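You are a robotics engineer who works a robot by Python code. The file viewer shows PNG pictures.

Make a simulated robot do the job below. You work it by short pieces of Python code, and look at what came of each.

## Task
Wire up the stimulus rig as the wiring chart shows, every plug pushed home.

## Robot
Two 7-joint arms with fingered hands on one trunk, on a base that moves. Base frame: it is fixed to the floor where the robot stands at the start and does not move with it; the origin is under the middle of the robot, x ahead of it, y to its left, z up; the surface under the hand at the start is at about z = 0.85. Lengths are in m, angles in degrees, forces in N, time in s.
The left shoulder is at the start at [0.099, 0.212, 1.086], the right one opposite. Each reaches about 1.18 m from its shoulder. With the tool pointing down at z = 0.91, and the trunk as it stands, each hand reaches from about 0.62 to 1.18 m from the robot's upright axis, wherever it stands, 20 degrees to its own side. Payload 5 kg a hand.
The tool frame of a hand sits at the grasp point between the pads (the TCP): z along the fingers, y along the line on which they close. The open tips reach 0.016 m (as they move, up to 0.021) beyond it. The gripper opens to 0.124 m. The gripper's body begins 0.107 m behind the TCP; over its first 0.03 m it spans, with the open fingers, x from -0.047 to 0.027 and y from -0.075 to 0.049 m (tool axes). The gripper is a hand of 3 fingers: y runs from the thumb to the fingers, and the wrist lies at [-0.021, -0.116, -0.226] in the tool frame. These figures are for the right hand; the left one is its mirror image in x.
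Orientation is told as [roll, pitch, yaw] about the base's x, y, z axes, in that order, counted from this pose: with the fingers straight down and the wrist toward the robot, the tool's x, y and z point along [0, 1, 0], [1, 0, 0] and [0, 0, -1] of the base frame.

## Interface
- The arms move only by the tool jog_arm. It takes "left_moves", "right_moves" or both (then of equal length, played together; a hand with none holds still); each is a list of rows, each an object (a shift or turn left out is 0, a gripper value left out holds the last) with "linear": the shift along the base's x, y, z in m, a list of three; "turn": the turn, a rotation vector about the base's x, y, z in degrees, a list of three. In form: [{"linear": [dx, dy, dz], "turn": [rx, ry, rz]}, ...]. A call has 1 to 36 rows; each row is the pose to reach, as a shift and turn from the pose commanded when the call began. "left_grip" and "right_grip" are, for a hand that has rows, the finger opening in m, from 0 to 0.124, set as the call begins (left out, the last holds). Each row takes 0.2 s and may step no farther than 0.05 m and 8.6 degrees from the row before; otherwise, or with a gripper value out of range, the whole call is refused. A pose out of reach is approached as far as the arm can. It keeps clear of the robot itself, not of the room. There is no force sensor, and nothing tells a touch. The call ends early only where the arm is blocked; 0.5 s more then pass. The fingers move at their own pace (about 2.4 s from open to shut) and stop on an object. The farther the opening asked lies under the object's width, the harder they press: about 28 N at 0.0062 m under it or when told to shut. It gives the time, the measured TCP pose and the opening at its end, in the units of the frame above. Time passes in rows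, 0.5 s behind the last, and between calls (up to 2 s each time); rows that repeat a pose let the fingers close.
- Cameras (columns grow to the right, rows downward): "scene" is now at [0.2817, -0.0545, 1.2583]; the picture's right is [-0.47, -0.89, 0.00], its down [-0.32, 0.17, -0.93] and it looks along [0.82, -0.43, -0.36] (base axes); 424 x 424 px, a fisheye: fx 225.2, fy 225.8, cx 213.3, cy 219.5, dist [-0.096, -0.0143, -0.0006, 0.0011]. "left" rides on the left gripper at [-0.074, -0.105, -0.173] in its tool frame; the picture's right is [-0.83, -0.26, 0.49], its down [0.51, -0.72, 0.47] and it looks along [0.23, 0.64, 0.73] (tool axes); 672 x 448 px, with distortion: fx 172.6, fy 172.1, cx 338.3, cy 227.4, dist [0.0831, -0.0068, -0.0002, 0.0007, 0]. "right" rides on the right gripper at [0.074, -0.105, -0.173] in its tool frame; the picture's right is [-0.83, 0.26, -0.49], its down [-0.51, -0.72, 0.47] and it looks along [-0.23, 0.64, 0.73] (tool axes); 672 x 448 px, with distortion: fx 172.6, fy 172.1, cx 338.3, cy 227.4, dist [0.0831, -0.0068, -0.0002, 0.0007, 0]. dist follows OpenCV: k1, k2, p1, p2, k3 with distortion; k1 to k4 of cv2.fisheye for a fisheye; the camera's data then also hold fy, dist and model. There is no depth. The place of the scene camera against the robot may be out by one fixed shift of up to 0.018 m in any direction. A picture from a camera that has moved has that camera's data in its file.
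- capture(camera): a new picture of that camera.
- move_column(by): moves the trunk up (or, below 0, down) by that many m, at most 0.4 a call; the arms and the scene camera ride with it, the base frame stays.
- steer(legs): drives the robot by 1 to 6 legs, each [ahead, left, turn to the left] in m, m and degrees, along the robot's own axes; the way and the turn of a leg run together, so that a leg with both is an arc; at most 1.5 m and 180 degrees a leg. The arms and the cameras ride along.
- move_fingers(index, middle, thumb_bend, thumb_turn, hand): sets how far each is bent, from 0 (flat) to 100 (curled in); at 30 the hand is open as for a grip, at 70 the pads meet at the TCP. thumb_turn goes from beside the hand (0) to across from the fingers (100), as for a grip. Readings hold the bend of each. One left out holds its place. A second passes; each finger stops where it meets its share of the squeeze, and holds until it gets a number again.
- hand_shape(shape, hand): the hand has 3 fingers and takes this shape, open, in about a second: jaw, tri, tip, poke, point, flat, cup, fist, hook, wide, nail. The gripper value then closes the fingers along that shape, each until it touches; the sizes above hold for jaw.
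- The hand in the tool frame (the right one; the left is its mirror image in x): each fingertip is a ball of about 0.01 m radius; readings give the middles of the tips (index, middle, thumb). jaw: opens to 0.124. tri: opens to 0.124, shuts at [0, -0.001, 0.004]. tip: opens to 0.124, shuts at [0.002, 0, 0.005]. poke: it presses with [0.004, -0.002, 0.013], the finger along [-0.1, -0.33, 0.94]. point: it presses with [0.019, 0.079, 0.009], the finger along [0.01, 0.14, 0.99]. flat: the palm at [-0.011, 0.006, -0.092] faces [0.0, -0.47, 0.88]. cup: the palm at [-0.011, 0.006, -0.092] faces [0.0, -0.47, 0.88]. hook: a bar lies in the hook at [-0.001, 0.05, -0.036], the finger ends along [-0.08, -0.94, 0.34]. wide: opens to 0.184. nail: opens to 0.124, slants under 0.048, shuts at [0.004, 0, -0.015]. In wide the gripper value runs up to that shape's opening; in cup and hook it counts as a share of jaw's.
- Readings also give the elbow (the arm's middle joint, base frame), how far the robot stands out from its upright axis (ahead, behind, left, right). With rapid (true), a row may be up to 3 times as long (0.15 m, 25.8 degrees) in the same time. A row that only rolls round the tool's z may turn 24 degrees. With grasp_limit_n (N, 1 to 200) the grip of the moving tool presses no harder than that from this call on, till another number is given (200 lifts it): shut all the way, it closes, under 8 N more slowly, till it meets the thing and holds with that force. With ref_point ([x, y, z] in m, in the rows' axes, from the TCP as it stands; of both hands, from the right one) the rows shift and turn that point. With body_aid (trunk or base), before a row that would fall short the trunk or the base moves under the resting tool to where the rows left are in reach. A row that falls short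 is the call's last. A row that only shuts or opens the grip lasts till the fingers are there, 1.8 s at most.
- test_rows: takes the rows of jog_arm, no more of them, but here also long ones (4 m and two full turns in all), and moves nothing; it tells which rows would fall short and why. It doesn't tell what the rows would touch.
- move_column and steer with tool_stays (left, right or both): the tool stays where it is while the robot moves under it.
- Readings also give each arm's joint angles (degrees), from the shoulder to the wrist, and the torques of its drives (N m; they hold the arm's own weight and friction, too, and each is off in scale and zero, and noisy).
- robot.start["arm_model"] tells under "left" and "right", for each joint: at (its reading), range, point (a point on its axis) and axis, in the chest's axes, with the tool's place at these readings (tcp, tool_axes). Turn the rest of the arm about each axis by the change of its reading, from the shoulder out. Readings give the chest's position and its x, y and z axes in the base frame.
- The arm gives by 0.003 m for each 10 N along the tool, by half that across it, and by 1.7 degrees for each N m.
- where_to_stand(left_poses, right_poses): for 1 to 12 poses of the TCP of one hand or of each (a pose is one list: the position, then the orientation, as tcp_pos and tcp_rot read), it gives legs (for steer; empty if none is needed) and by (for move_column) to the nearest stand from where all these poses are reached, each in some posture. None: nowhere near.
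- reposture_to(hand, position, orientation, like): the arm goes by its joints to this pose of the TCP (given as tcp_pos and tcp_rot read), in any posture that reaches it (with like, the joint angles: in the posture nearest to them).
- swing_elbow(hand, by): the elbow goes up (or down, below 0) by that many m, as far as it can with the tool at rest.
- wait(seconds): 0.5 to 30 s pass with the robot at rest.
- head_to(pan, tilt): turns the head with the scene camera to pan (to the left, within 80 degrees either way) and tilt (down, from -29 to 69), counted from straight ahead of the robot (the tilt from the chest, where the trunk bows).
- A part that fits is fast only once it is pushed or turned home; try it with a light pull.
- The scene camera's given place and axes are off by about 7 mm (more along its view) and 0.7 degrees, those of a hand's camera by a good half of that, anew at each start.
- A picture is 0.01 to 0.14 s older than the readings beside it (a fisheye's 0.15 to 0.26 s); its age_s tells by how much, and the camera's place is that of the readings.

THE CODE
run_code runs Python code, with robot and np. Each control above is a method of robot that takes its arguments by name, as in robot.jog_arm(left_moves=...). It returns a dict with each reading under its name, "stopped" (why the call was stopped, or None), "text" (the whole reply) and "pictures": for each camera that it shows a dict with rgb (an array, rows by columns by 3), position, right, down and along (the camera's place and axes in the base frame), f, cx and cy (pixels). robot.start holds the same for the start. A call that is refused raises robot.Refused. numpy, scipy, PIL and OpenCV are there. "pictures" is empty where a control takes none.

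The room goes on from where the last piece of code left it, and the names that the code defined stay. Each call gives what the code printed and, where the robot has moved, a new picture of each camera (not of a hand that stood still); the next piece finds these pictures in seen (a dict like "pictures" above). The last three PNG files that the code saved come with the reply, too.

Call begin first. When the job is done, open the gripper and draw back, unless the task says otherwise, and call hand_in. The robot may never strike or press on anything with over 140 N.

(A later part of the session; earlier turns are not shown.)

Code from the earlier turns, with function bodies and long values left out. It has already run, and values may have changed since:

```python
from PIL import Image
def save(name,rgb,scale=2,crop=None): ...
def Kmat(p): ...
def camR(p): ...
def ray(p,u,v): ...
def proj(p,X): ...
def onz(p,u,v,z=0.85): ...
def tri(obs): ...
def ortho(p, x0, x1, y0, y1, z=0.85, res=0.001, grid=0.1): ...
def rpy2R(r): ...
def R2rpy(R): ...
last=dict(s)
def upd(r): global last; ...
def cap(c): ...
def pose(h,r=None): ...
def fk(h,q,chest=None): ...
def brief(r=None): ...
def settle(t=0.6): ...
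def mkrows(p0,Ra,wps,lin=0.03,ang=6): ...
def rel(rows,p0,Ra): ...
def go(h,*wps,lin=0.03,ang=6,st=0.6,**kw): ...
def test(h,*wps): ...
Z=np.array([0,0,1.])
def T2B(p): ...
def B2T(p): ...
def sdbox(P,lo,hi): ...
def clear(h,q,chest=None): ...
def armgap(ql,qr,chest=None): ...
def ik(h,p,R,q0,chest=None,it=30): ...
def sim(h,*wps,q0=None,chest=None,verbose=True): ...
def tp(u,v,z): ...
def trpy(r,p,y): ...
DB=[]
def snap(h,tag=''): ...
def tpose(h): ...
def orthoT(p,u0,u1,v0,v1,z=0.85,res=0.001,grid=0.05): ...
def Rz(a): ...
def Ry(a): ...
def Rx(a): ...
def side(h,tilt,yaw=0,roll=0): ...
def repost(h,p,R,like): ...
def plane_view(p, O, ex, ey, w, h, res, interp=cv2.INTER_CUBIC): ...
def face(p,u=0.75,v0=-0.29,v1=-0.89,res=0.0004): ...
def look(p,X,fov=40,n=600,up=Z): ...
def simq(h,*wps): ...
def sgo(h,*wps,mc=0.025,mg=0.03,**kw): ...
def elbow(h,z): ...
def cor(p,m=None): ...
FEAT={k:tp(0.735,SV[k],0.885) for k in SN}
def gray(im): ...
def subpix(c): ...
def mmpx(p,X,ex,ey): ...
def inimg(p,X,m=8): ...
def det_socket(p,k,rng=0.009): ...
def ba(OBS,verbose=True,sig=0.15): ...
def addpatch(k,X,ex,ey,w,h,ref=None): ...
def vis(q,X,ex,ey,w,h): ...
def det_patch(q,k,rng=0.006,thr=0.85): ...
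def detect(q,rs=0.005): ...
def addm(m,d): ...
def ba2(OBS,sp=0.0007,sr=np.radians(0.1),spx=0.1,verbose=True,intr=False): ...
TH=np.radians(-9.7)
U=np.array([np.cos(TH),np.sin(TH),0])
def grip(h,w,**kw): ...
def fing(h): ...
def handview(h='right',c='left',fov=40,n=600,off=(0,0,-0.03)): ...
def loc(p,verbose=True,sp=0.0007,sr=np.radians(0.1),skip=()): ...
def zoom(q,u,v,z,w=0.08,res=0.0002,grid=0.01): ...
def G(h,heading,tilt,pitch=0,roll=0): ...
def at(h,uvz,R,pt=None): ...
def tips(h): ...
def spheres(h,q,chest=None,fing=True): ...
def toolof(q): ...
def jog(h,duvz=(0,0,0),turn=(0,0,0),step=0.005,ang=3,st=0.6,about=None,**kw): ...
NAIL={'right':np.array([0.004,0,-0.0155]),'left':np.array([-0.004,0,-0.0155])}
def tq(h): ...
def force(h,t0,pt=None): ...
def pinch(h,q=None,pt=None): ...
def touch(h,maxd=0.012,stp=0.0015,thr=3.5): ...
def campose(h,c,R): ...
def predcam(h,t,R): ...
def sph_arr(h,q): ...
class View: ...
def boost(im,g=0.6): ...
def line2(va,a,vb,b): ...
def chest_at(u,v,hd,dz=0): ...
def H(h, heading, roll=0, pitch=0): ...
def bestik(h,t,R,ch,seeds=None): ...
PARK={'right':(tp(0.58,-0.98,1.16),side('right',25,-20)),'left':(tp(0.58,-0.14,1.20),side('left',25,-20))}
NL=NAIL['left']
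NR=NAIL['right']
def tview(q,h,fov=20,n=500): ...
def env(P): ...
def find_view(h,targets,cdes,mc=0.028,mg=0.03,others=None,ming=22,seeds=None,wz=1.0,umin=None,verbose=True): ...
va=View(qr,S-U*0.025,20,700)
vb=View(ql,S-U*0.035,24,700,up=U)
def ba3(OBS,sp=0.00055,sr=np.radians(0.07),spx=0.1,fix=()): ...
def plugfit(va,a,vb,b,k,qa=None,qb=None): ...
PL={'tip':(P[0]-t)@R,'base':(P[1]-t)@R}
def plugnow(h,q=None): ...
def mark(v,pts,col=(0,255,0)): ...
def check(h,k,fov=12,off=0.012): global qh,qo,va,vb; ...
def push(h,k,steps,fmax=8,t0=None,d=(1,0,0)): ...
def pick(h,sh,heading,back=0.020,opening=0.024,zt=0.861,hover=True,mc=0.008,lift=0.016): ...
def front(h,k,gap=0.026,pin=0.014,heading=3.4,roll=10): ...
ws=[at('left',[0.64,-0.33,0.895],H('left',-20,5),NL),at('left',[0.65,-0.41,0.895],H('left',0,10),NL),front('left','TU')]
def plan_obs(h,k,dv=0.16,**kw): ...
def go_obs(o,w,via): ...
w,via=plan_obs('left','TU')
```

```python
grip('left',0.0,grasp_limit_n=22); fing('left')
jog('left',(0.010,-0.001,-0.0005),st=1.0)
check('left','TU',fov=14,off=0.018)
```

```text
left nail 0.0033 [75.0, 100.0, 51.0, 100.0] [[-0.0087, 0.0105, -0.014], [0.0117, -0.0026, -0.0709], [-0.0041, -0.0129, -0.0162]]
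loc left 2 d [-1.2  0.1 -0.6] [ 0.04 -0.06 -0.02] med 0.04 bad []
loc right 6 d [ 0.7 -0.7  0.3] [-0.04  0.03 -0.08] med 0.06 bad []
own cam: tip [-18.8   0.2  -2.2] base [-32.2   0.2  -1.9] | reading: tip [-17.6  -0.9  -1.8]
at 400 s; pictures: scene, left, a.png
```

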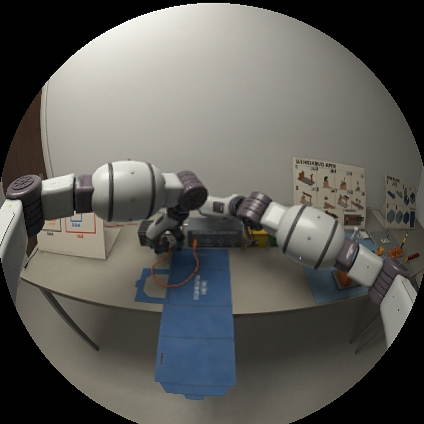

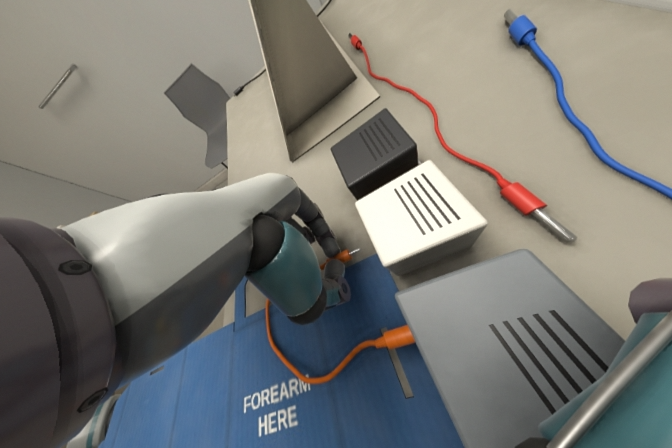

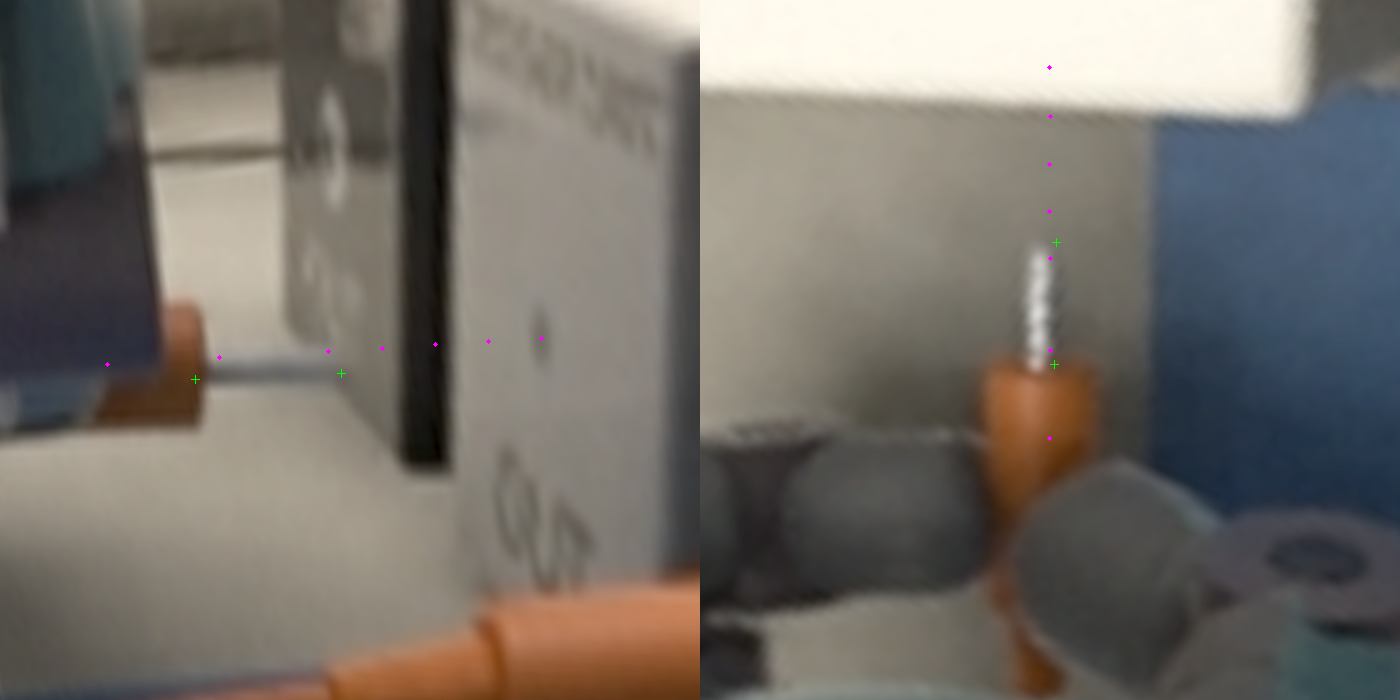

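```python
def setPL(h,k,a,b):
    P=plugfit(va,a,vb,b,k); t,R=toolof(qh); PL['tip']=(P[0]-t)@R; PL['base']=(P[1]-t)@R; print(PL); return P
def align(h,k,P,gap=0.004,turn=True):
    d=B2T(P[0]-P[1]); hd=np.degrees(np.arctan2(d[1],d[0])); pt=np.degrees(np.arcsin(d[2]/np.linalg.norm(d))); e=B2T(FEAT[k]-P[0])
    tr=(0,pt*0.8,-hd*0.8) if turn else (0,0,0)
    jog(h,(0,e[1],e[2]),turn=tr,about=plugnow(h)[0],st=0)
    jog(h,(e[0]-gap,0,0),step=0.004,st=1.0)
P=setPL('left','TU',[(342,365),(198,365)],[(344,246),(342,368)])
align('left','TU',P); check('left','TU')
```

```text
rel socket mm [-18.8   1.1  -1.6] [array([ 0.1, -0.4]), array([ 0.3, -0. ])]
  rel socket mm [-32.    1.   -0.7] [array([ 0.2, -0.5]), array([ 0.3, -0. ])]
len 13.3 heading 0.4 pitch -3.7
{'tip': array([-0.0379, -0.0034, -0.0088]), 'base': array([-0.0247, -0.0029, -0.0097])}
loc left 2 d [-0.3 -1.3  1.4] [-0.   -0.01 -0.  ] med 0.05 bad []
loc right 6 d [ 0.7 -0.6  0.3] [-0.04  0.03 -0.09] med 0.06 bad []
own cam: tip [-3.1 -0.1 -0.8] base [-16.4  -0.2  -0.6] | reading: tip [-2.3 -1.5 -0.2]
at 403 s; pictures: scene, left, a.png
```

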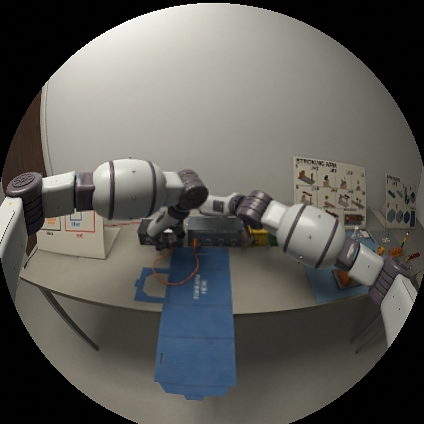

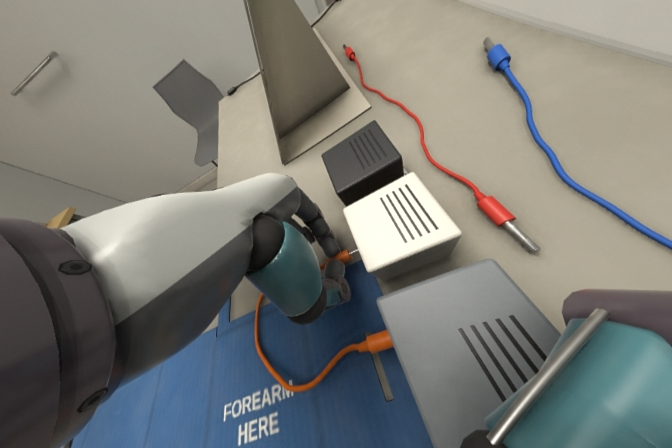

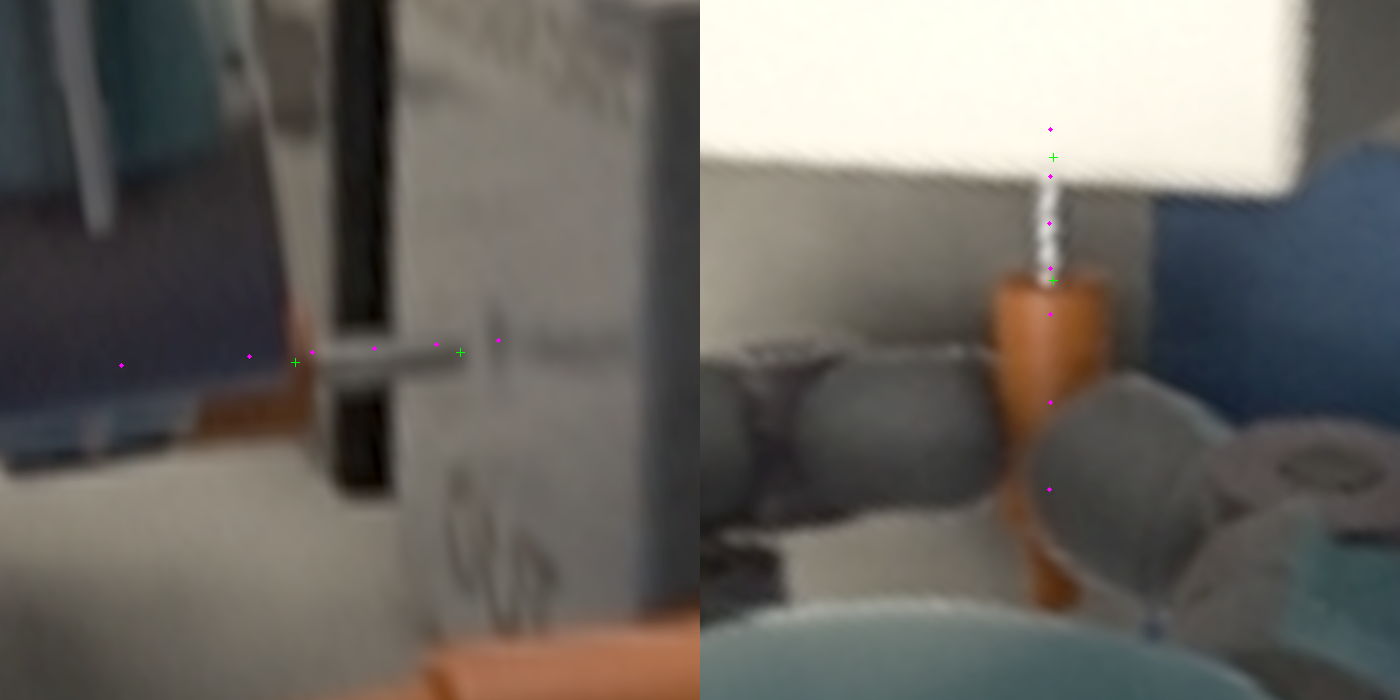

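```python
jog('left',(0,0,0.0006))
T0=push('left','TU',[0.002]*5,fmax=7); check('left','TU')
```

```text
base [-11.8  -1.8   1.7] F [ 0.6 -0.2 -1.2] w 0.0033
  base [-11.   -1.4   0.8] F [ 0.1 -0.1 -0.6] w 0.0033
  base [-10.1  -0.4   0.8] F [-0.5 -0.3 -1. ] w 0.0032
  base [-9.3 -1.3  3. ] F [-2.8  0.3 -1.3] w 0.0033
  base [-5.2 -1.   3.2] F [-2.9  0.8 -1.5] w 0.0033
loc left 2 d [ 0.7 -1.3  1.2] [0.02 0.07 0.05] med 0.07 bad []
loc right 4 d [ 0.8 -0.7  0.3] [-0.02  0.01 -0.09] med 0.03 bad []
own cam: tip [ 6.5 -0.1  2.4] base [-6.8 -0.2  2.5] | reading: tip [ 8. -1.  3.]
at 409 s; pictures: scene, left, a.png
```

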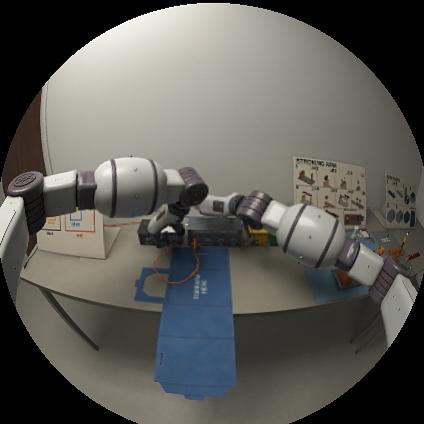

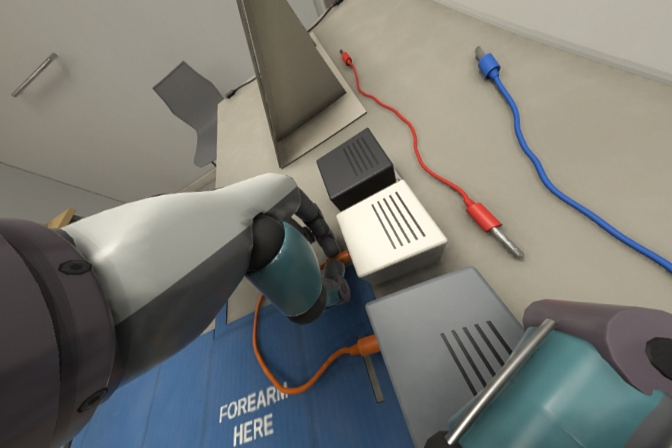

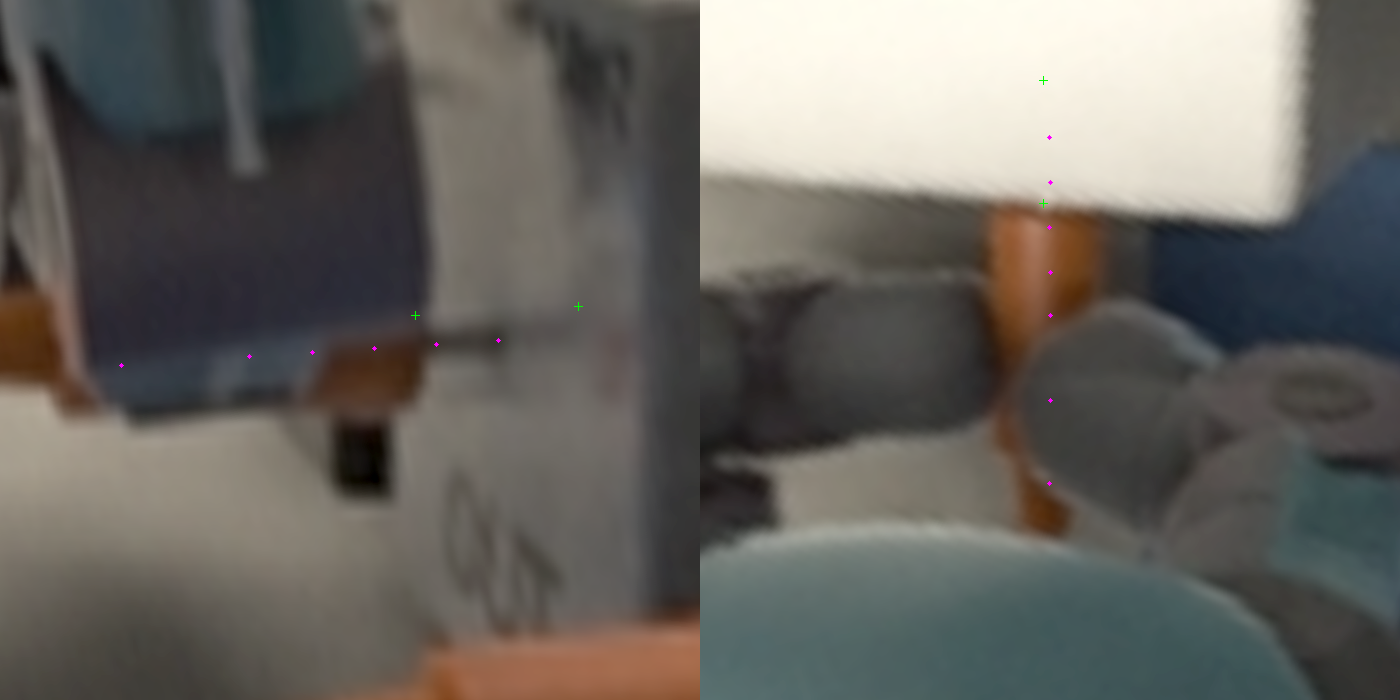

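```python
jog('left',(0.001,0,-0.0015))
push('left','TU',[0.002]*6,fmax=14,t0=T0); check('left','TU')
```

```text
base [-4.6 -1.1  0.8] F [-5.3  0.6  0.2] w 0.0033
  base [-4.  -0.6  1.3] F [-7.6  1.   0.9] w 0.0033
  base [-2.5 -1.   0.9] F [-9.2  1.9  0. ] w 0.0033
  base [ 1.3 -0.7  1.2] F [-8.1  1.4  1.4] w 0.0033
  base [ 3.9 -0.3  1.6] F [-8.3  0.1  1.3] w 0.0036
  base [ 4.1 -0.3  1.7] F [-12.3   0.6  -0.1] w 0.0037
loc left 2 d [-0.3 -0.6  1.6] [-0.01 -0.    0.02] med 0.05 bad []
loc right 4 d [-0.8  0.5 -1. ] [-0.03 -0.04 -0.06] med 0.03 bad []
own cam: tip [15.6  0.7  0.1] base [2.3 0.6 0.2] | reading: tip [17.4 -0.3  1.6]
at 417 s; pictures: scene, left, a.png
```

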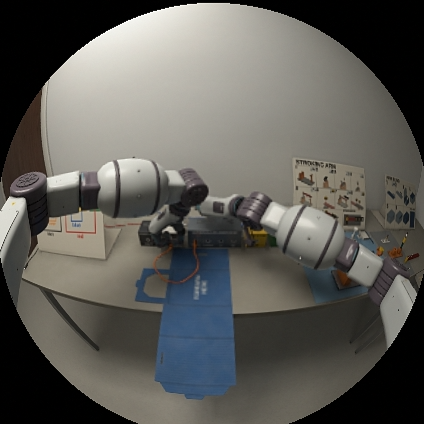

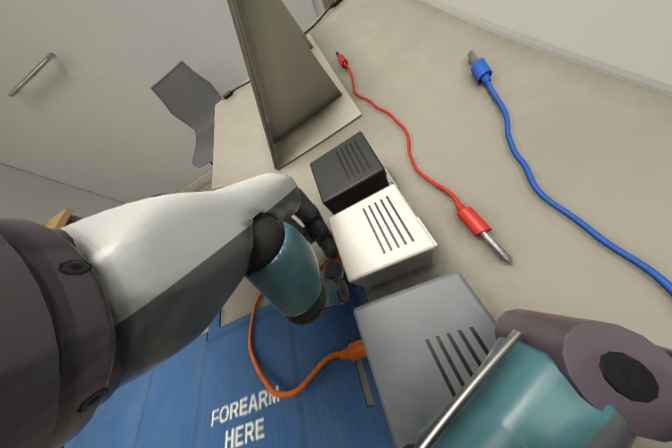

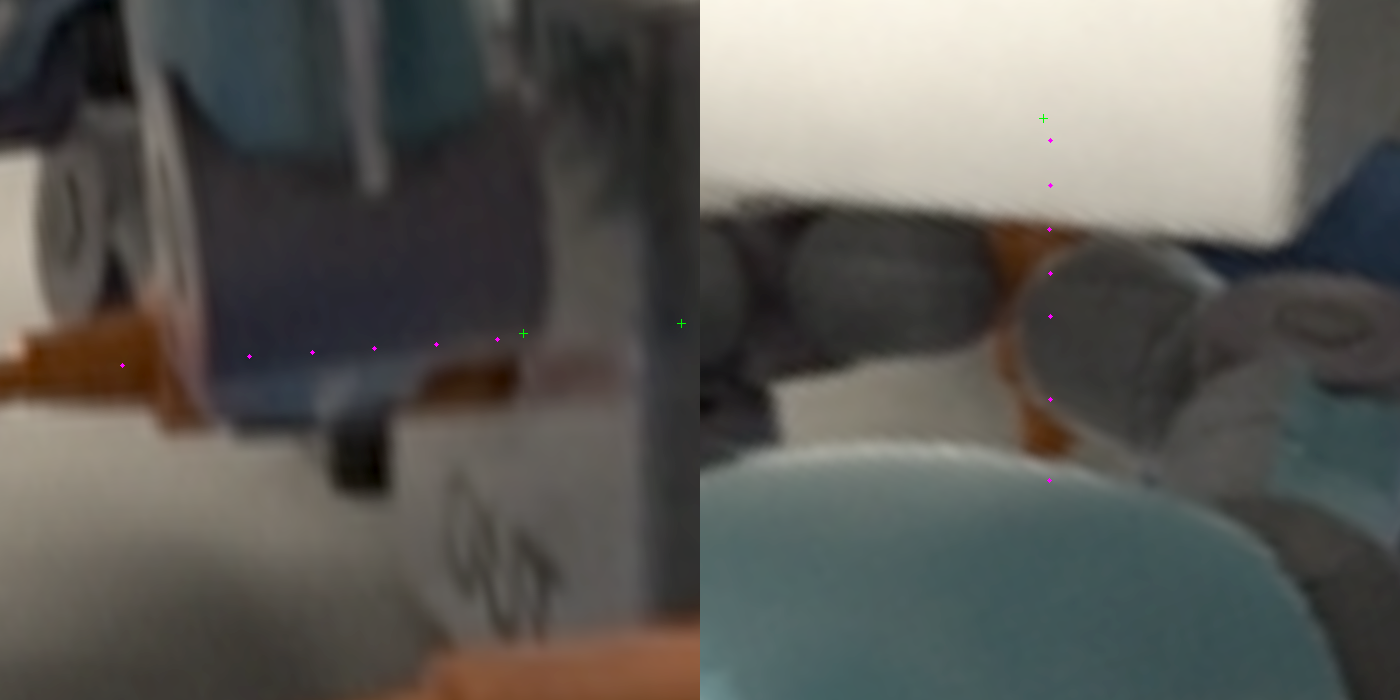

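```python
def release(h,k,T0,L=0.028,r=0.006,opening=0.02,pull=2.0):
    o='left' if h=='right' else 'right'
    for i in range(12):
        jog(h,(-0.0015,0,0),st=0.5); F=force(h,T0); print((B2T(plugnow(h)[1]-FEAT[k])*1000).round(1),F.round(1))
        if F[0]>pull: break
    jog(h,(0.001,0,0),st=0.5)
    grip(h,opening); fing(h)
    jog(h,(-0.004,0,0.03),step=0.005)
    qo=loc(snap(o)); v_=View(qo,FEAT[k]-U*0.015,16,700)
    Image.fromarray(mark(v_,[FEAT[k]-U*x+Z*z for x in(0,L) for z in(-r,0,r)])).save('a.png')
release('left','TU',T0)
```

```text
[ 4.1 -0.3  1.8] [-9.7  1.2 -0.8]
[ 3.8 -0.3  1.7] [-3.9  0.8  0.8]
[ 3.4 -0.3  1.6] [-0.4  0.1  2.3]
[1.3 0.7 0. ] [ 3.  -0.1  1.7]
left nail 0.0213 [72.0, 93.0, 50.0, 100.0] [[-0.0053, 0.0209, -0.0142], [0.0114, -0.0046, -0.0566], [-0.0026, -0.0206, -0.0161]]
loc right 5 d [0.3 0.5 0.7] [-0.07  0.09  0.02] med 0.04 bad []
at 425 s; pictures: scene, left, a.png
```

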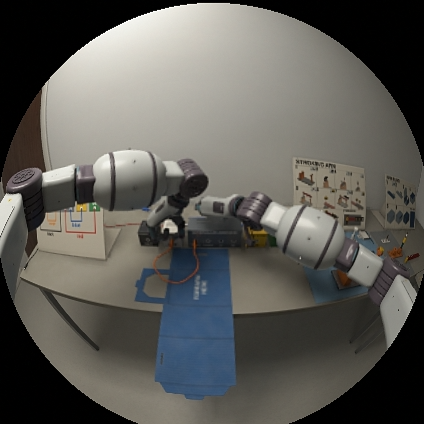

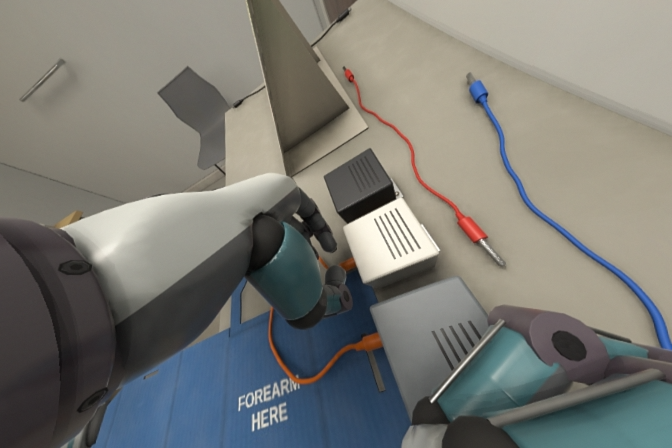

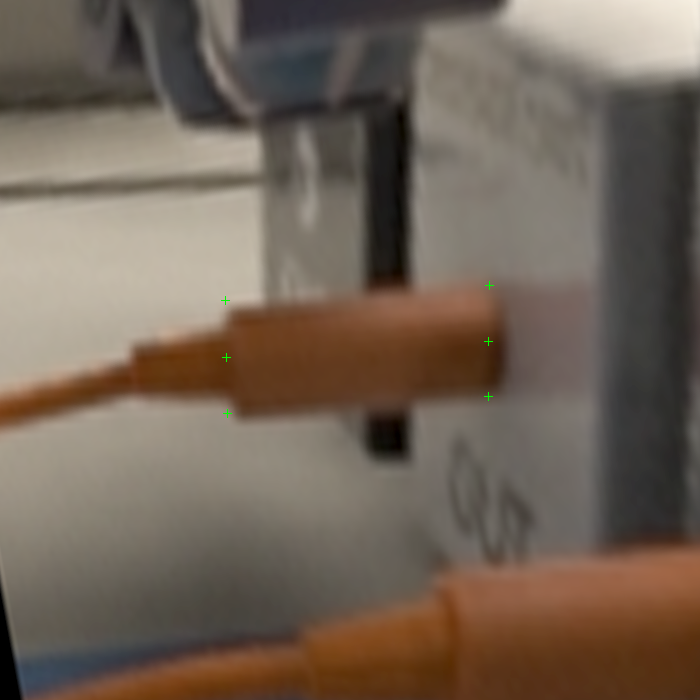

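```python
sgo('right',via,mc=0.02,mg=0.015,lin=0.02); sgo('right',PARK['right']); elbow('right',1.12)
sgo('left',at('left',[0.66,-0.42,1.0],H('left',-20,5),NL),at('left',[0.62,-0.36,1.08],H('left',-100,0),NL),PARK['left'],mc=-0.01); brief()
p=cor(DB[1])
for uv in[(418/2,262/2),(514/2,316/2),(558/2,284/2),(483/2,230/2)]: print('chair leg',B2T(onz(p,*uv,0.0)))
for uv in[(250/2,30/2),(600/2,300/2)]: print('wall',B2T(onz(p,*uv,0.0)))
print('black plug',B2T(onz(cor(DB[0]),70/2,238/2,0.856)),B2T(onz(cor(DB[0]),130/2,245/2,0.856)))
```

```text
resid right [-0.0011 -0.0005 -0.0024] [ 0.1405  0.0845 -0.1124]
right [ 0.7745 -0.7092  1.0367] [-65.7  -3.3  86.6] q [92.1, 55.9, -68.8, 110.3, 42.8, -26.0, -36.6] elz 1.1164 (0.103, 'fore', 'stuff')
right [ 0.5811 -0.9801  1.1598] [-24.9   0.   70. ] q [108.6, 83.3, -62.1, 111.7, 104.5, -65.0, -49.4] elz 1.2335 (0.235, 'knuckle', 'stuff')
  resid left [ 0.0005  0.0022 -0.0014] [0.1791 0.1338 0.1998]
left [ 0.5799 -0.1422  1.2014] [ 25.1  -0.2 -70.2] q [143.2, 80.7, -95.4, 109.9, 109.2, -64.1, -49.3] elz 1.2773 (0.253, 'knuckle', 'chart')
t 441.6 base [-0.173, -0.5366, -9.1] chest [-0.1194, -0.5462, 1.2428] bow 27.3 trunk [-0.425, 0.138] out [0.699, 0.261, 0.757, 0.749]
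  left [0.5476, -0.2379, 1.2014] [25.1, -0.2, -79.9] w 0.021 nail q [143.2, 80.7, -95.4, 109.9, 109.2, -64.1, -49.3] el [0.1076, 0.1055, 1.2773]
  right [0.4069, -1.0643, 1.1598] [-24.9, 0.0, 60.3] w 0.0248 nail q [67.7, 69.9, -10.2, 111.7, 93.4, -81.4, -46.7] el [-0.0718, -1.2204, 1.1219]
chair leg [-0.2985  0.9955  0.    ]
chair leg [0.1111 1.0427 0.    ]
chair leg [0.1352 1.4609 0.    ]
chair leg [-0.2916  1.4626  0.    ]
wall [-1.4132  1.6464  0.    ]
wall [0.3561 1.5734 0.    ]
black plug [0.5199 0.2638 0.856 ] [0.5533 0.2636 0.856 ]
at 442 s; pictures: scene, right, left
```

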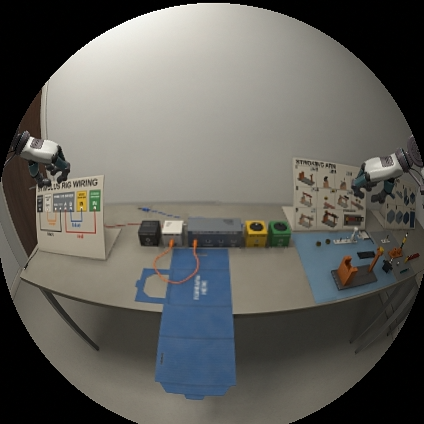

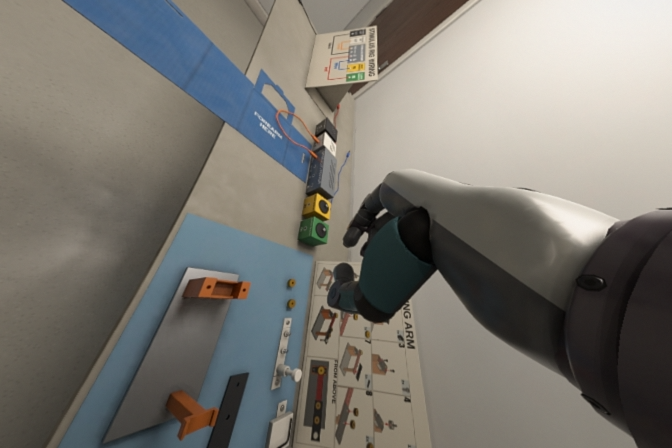

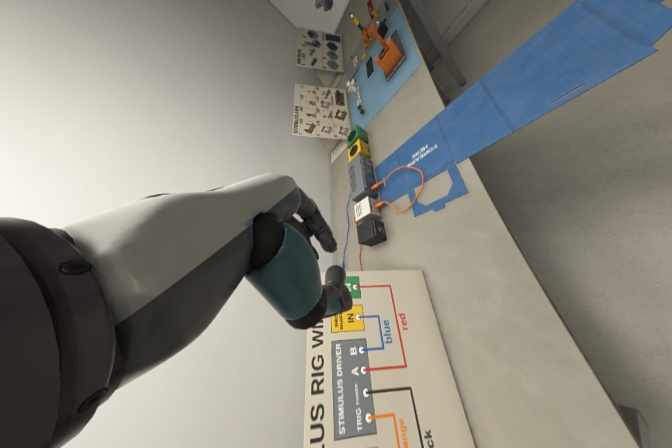

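```python
elbow('left',1.17)
def base(): 
    b=last['robot x, y, heading']; p=B2T([b[0],b[1],0]); return p[0],p[1],b[2]-np.degrees(TH)
def drive(u,v,hd=0,**kw):
    u0,v0,h0=base(); d=Rz(-h0)@np.array([u-u0,v-v0,0]); legs=[[float(d[0]),float(d[1]),0.0]]
    if abs(hd-h0)>1.5: legs.append([0.0,0.0,float(hd-h0)])
    r=upd(robot.steer(legs=legs,**kw)); settle(1.0); print('base',np.round(base(),3),tpose('left'),tpose('right')); return r
drive(-0.13,0.2)
w=at('right',[0.55,0.22,1.0],H('right',175),NR)
sim('right',w); sgo('right',w)
qr=cor(snap('right'))
Image.fromarray(orthoT(qr,0.42,1.05,0.05,0.45,z=0.853,res=0.0006)).save('a.png')
```

```text
base [-0.123  0.2    0.   ] (array([0.5374, 0.6145, 1.2009]), array([ 25. ,   0.2, -70.7])) (array([ 0.531 , -0.2263,  1.1585]), array([-25. ,   0. ,  69.5]))
 sim err 0.0000 clear (0.142, 'fore', 'table') gap (0.273, 'upper', 'upper') q [ 82.  27. -44. 103.  78. -88. -25.] elbow [ 0.28 -0.25  1.  ]
  resid right [ 0.0007 -0.0002 -0.002 ] [ 0.0967 -0.0255  0.2   ]
right [0.5533 0.2198 0.9865] [ 0.   0.1 84.8] q [82.1, 26.1, -43.6, 103.1, 77.9, -88.3, -24.7] elz 0.9968 (0.141, 'fore', 'table')
at 458 s; pictures: scene, right, left, a.png
```

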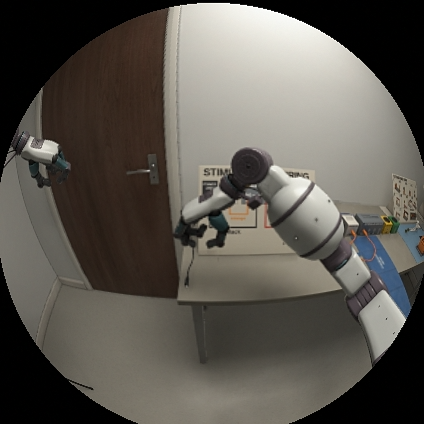

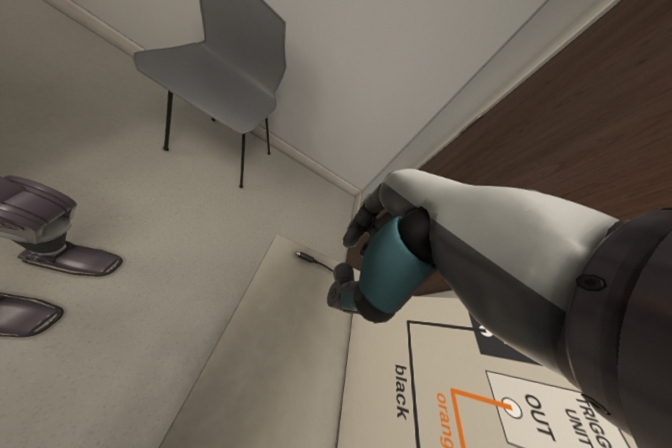

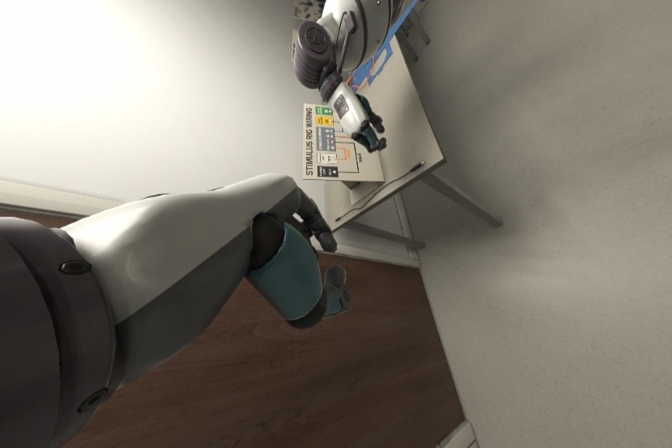

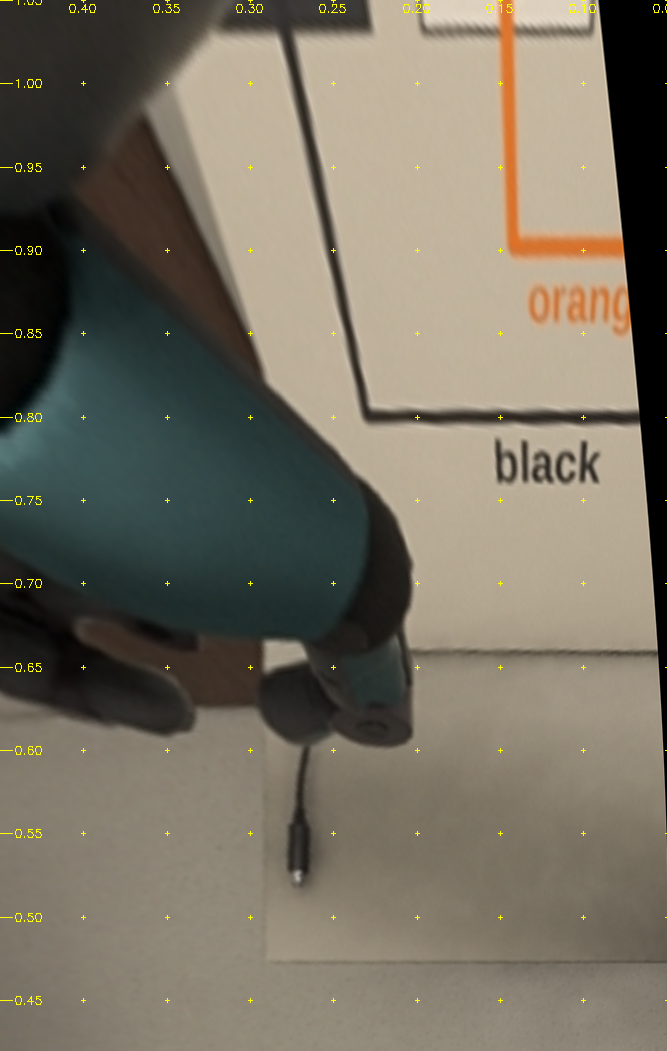

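```python
grip('right',0.021,grasp_limit_n=5); fing('right')
sgo('right',at('right',[0.546,0.268,0.905],H('right',178),NR))
qr=cor(snap('right')); print(pinch('right',qr),pinch('right'))
ql=cor(snap('left'))
Image.fromarray(np.hstack([boost(zoom(qr,0.545,0.27,0.8555,w=0.08,res=0.00012),0.7),orthoT(ql,0.42,1.086,0.1,0.4,z=0.853,res=0.001)[:667]])).save('a.png')
```

```text
right nail 0.0201 [72.0, 93.0, 50.0, 100.0] [[0.005, 0.0219, -0.0151], [-0.0128, -0.0041, -0.0569], [0.0045, -0.0213, -0.0159]]
  resid right [-0.0021 -0.001   0.0005] [0.0407 0.1958 0.1   ]
right [0.5519 0.2692 0.889 ] [-0.2  0.  87.9] q [76.8, 22.4, -48.3, 99.0, 72.6, -82.2, -30.7] elz 0.9518 (0.068, 'knuckle', 'table')
[0.5474 0.2696 0.9043] [0.5479 0.2694 0.9045]
at 461 s; pictures: scene, right, a.png
```

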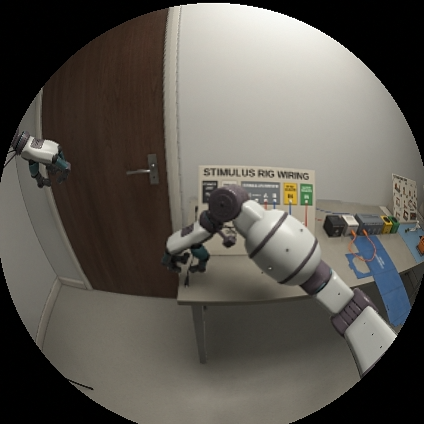

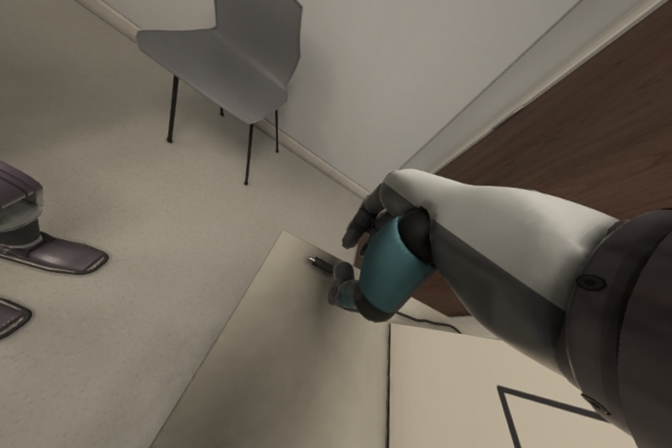

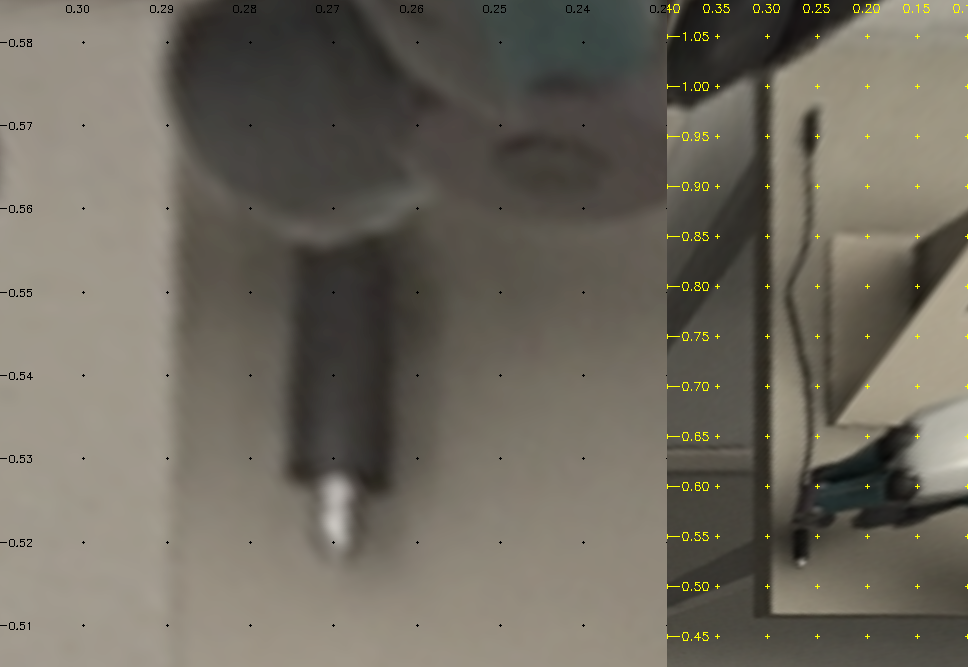

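```python
pick('right',(0.5275,0.2693),178.5,back=0.0195,opening=0.021,hover=False)
```

```text
loc: only 0
loc: only 0
   [0.5479 0.2698 0.8633] [ 0.3  0.  -0.7]
   [0.5474 0.2699 0.8629] [ 0.3  0.3 -0.6]
   [0.5467 0.2689 0.8614] [-0.   0.3 -0.3]
   [0.547  0.2682 0.8625] [0.9 0.6 2.6]
   [0.5461 0.2692 0.8598] [0.9 0.9 4.5]
loc: only 0
down True [0.5464 0.2696 0.8602] want [0.547  0.2688]
right nail 0.0076 [75.0, 100.0, 50.0, 100.0] [[0.0058, 0.0118, -0.015], [-0.0123, -0.0036, -0.0701], [0.0034, -0.0146, -0.0167]]
right nail 0.0063 [74.0, 100.0, 50.0, 100.0] [[0.0062, 0.0118, -0.014], [-0.0123, -0.0036, -0.0701], [0.0034, -0.0146, -0.0167]]
right nail 0.0044 [74.0, 100.0, 51.0, 100.0] [[0.0059, 0.0128, -0.0141], [-0.0126, -0.003, -0.0713], [0.0033, -0.0137, -0.017]]
at 475 s; pictures: scene, right, a.png
```

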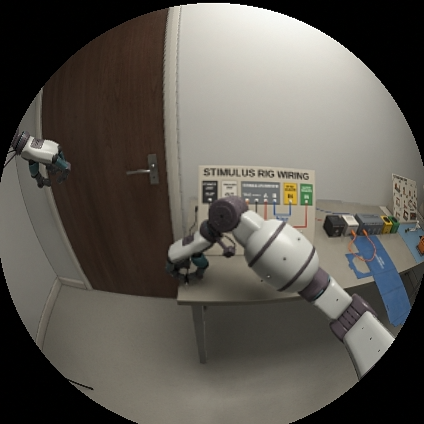

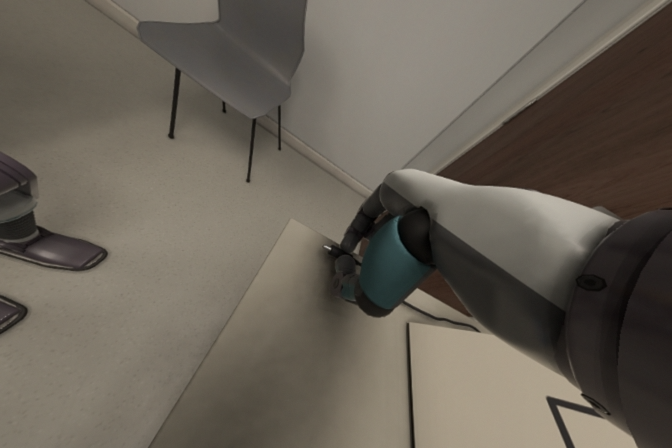

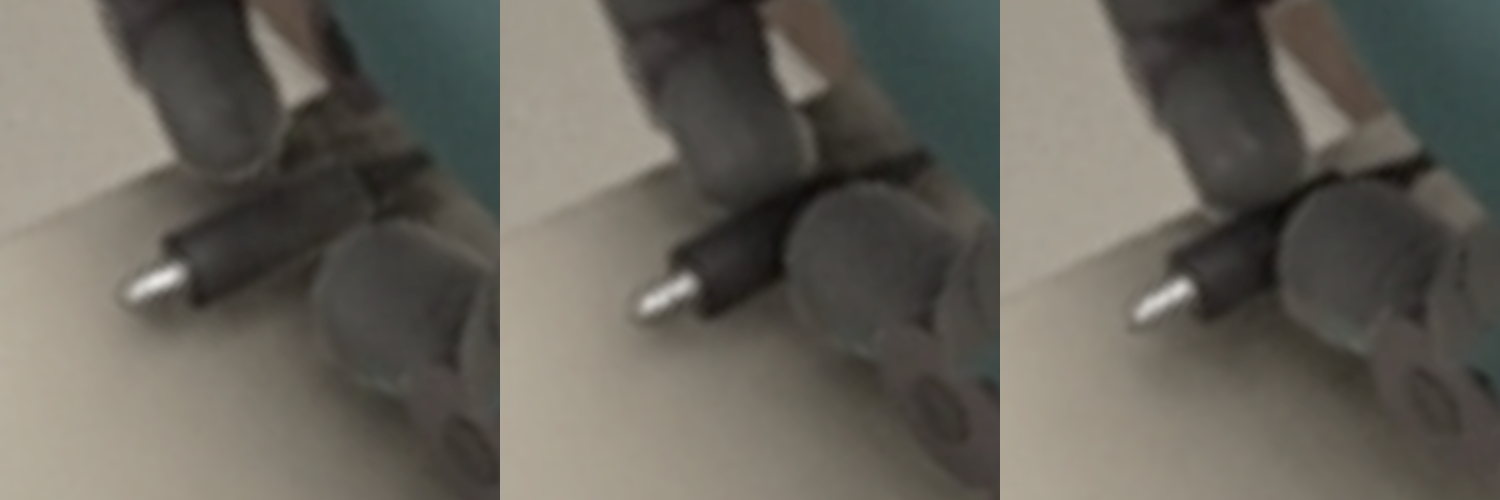

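```python
ws=[at('right',[0.60,0.272,1.0],H('right',178,-5),NR),at('right',[0.62,0.272,1.17],H('right',178,-15),NR),at('right',[0.60,0.272,1.34],H('right',178,-25),NR)]
sim('right',*ws)
sgo('right',*ws[:2],lin=0.015); fing('right')
ql=cor(snap('left')); i0=look(ql,tp(0.7,0.27,1.0),70,600)
sgo('right',ws[2],lin=0.01,st=1.5); fing('right')
ql=cor(snap('left')); i1=look(ql,tp(0.62,0.27,1.05),80,600)
Image.fromarray(np.hstack([i0,i1])).save('a.png')
```

```text
sim err 0.0000 clear (0.069, 'knuckle', 'table') gap (0.273, 'upper', 'upper') q [ 84.  20. -44.  92.  79. -85. -33.] elbow [ 0.31 -0.2   1.  ]
 sim err 0.0000 clear (0.139, 'upper', 'table') gap (0.245, 'knuckle', 'knuckle') q [ 93.  17. -36.  88.  88. -88. -30.] elbow [ 0.35 -0.19  1.07]
 sim err 0.0000 clear (0.183, 'upper', 'table') gap (0.242, 'palm', 'knuckle') q [102.  14. -29.  86.  94. -88. -23.] elbow [ 0.38 -0.18  1.14]
right [0.6242 0.2746 1.1537] [  0.2 -14.9  88.1] q [93.2, 16.9, -35.5, 88.3, 87.8, -87.8, -29.8] elz 1.0657 (0.172, 'upper', 'table')
right nail 0.0044 [75.0, 100.0, 51.0, 100.0] [[0.0065, 0.0115, -0.0141], [-0.0126, -0.003, -0.0713], [0.0033, -0.0137, -0.017]]
right [0.6047 0.279  1.3267] [ -0.  -24.9  87.8] q [102.6, 14.5, -28.8, 86.2, 94.0, -87.9, -22.7] elz 1.1427 (0.236, 'upper', 'table')
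right nail 0.0045 [75.0, 100.0, 50.0, 100.0] [[0.0061, 0.0104, -0.0149], [-0.0126, -0.003, -0.0713], [0.0033, -0.0136, -0.0161]]
at 486 s; pictures: scene, right, a.png
```

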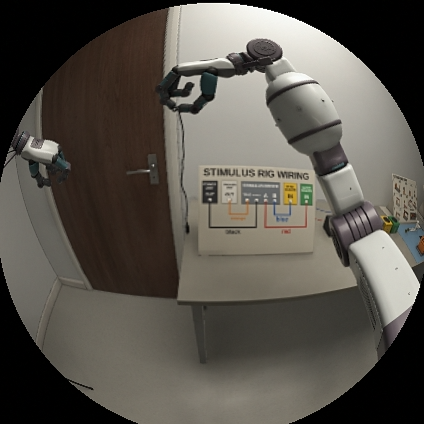

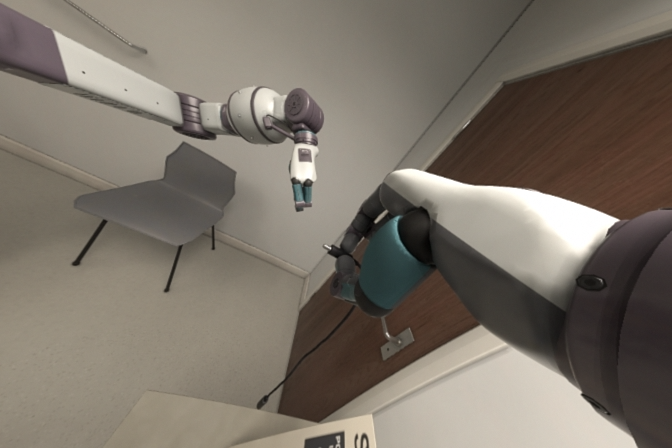

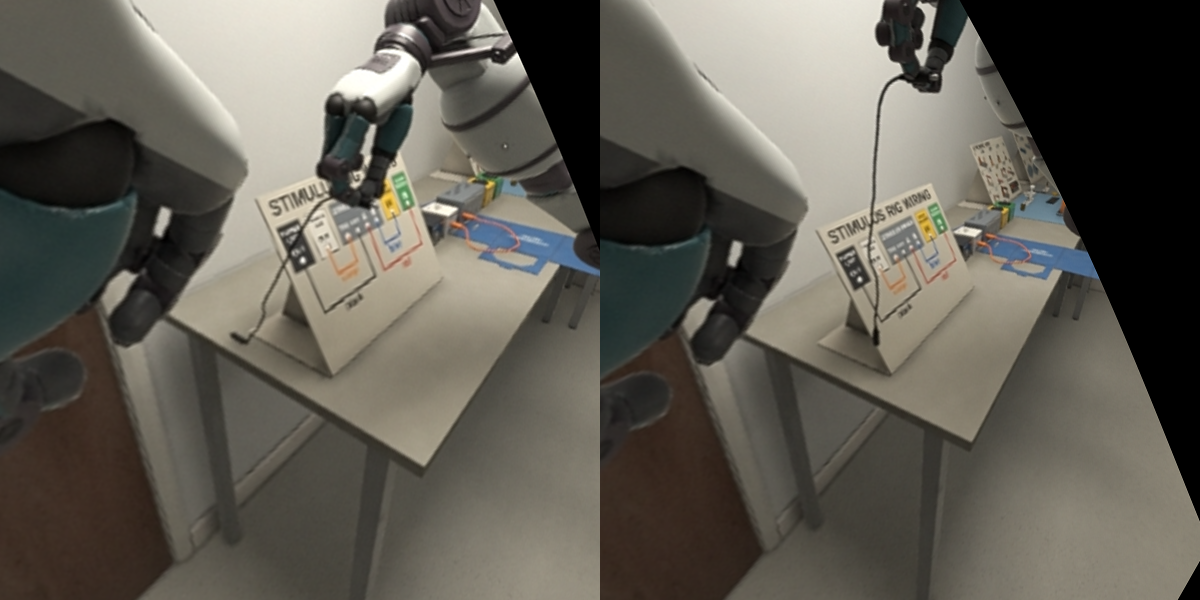

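```python
sgo('right',at('right',[0.53,0.26,1.34],H('right',150,-25),NR),lin=0.01,ang=3)
drive(-0.10,-0.40); settle(2); fing('right'); print(pinch('right'))
qs=cor(snap('scene')); ql=loc(snap('left'))
c=pinch('right'); va=View(ql,tp(c[0]+0.03,c[1]-0.02,0.95),50,600); vb=View(qs,tp(c[0]+0.03,c[1]-0.02,0.95),50,600)
Image.fromarray(np.hstack([va.im,vb.im])).save('a.png')
```

```text
right [0.5362 0.263  1.3271] [  0.  -25.2  60.1] q [100.3, 23.2, -31.8, 112.4, 73.4, -82.9, 13.2] elz 1.13 (0.23, 'upper', 'table')
base [-0.103 -0.399  0.8  ] (array([0.5614, 0.0157, 1.2019]), array([ 25. ,   0.2, -70.2])) (array([ 0.5626, -0.3347,  1.3273]), array([  0.1, -25.2,  60.6]))
right nail 0.005 [75.0, 100.0, 50.0, 100.0] [[0.0061, 0.0104, -0.0149], [-0.0126, -0.003, -0.0713], [0.0033, -0.0136, -0.0161]]
[ 0.5552 -0.3388  1.3415]
loc left 2 d [-0.4 -0.1  0.2] [-0.02 -0.08 -0.09] med 0.40 bad [('flap', np.float64(0.5))]
at 499 s; pictures: scene, right, left, a.png
```

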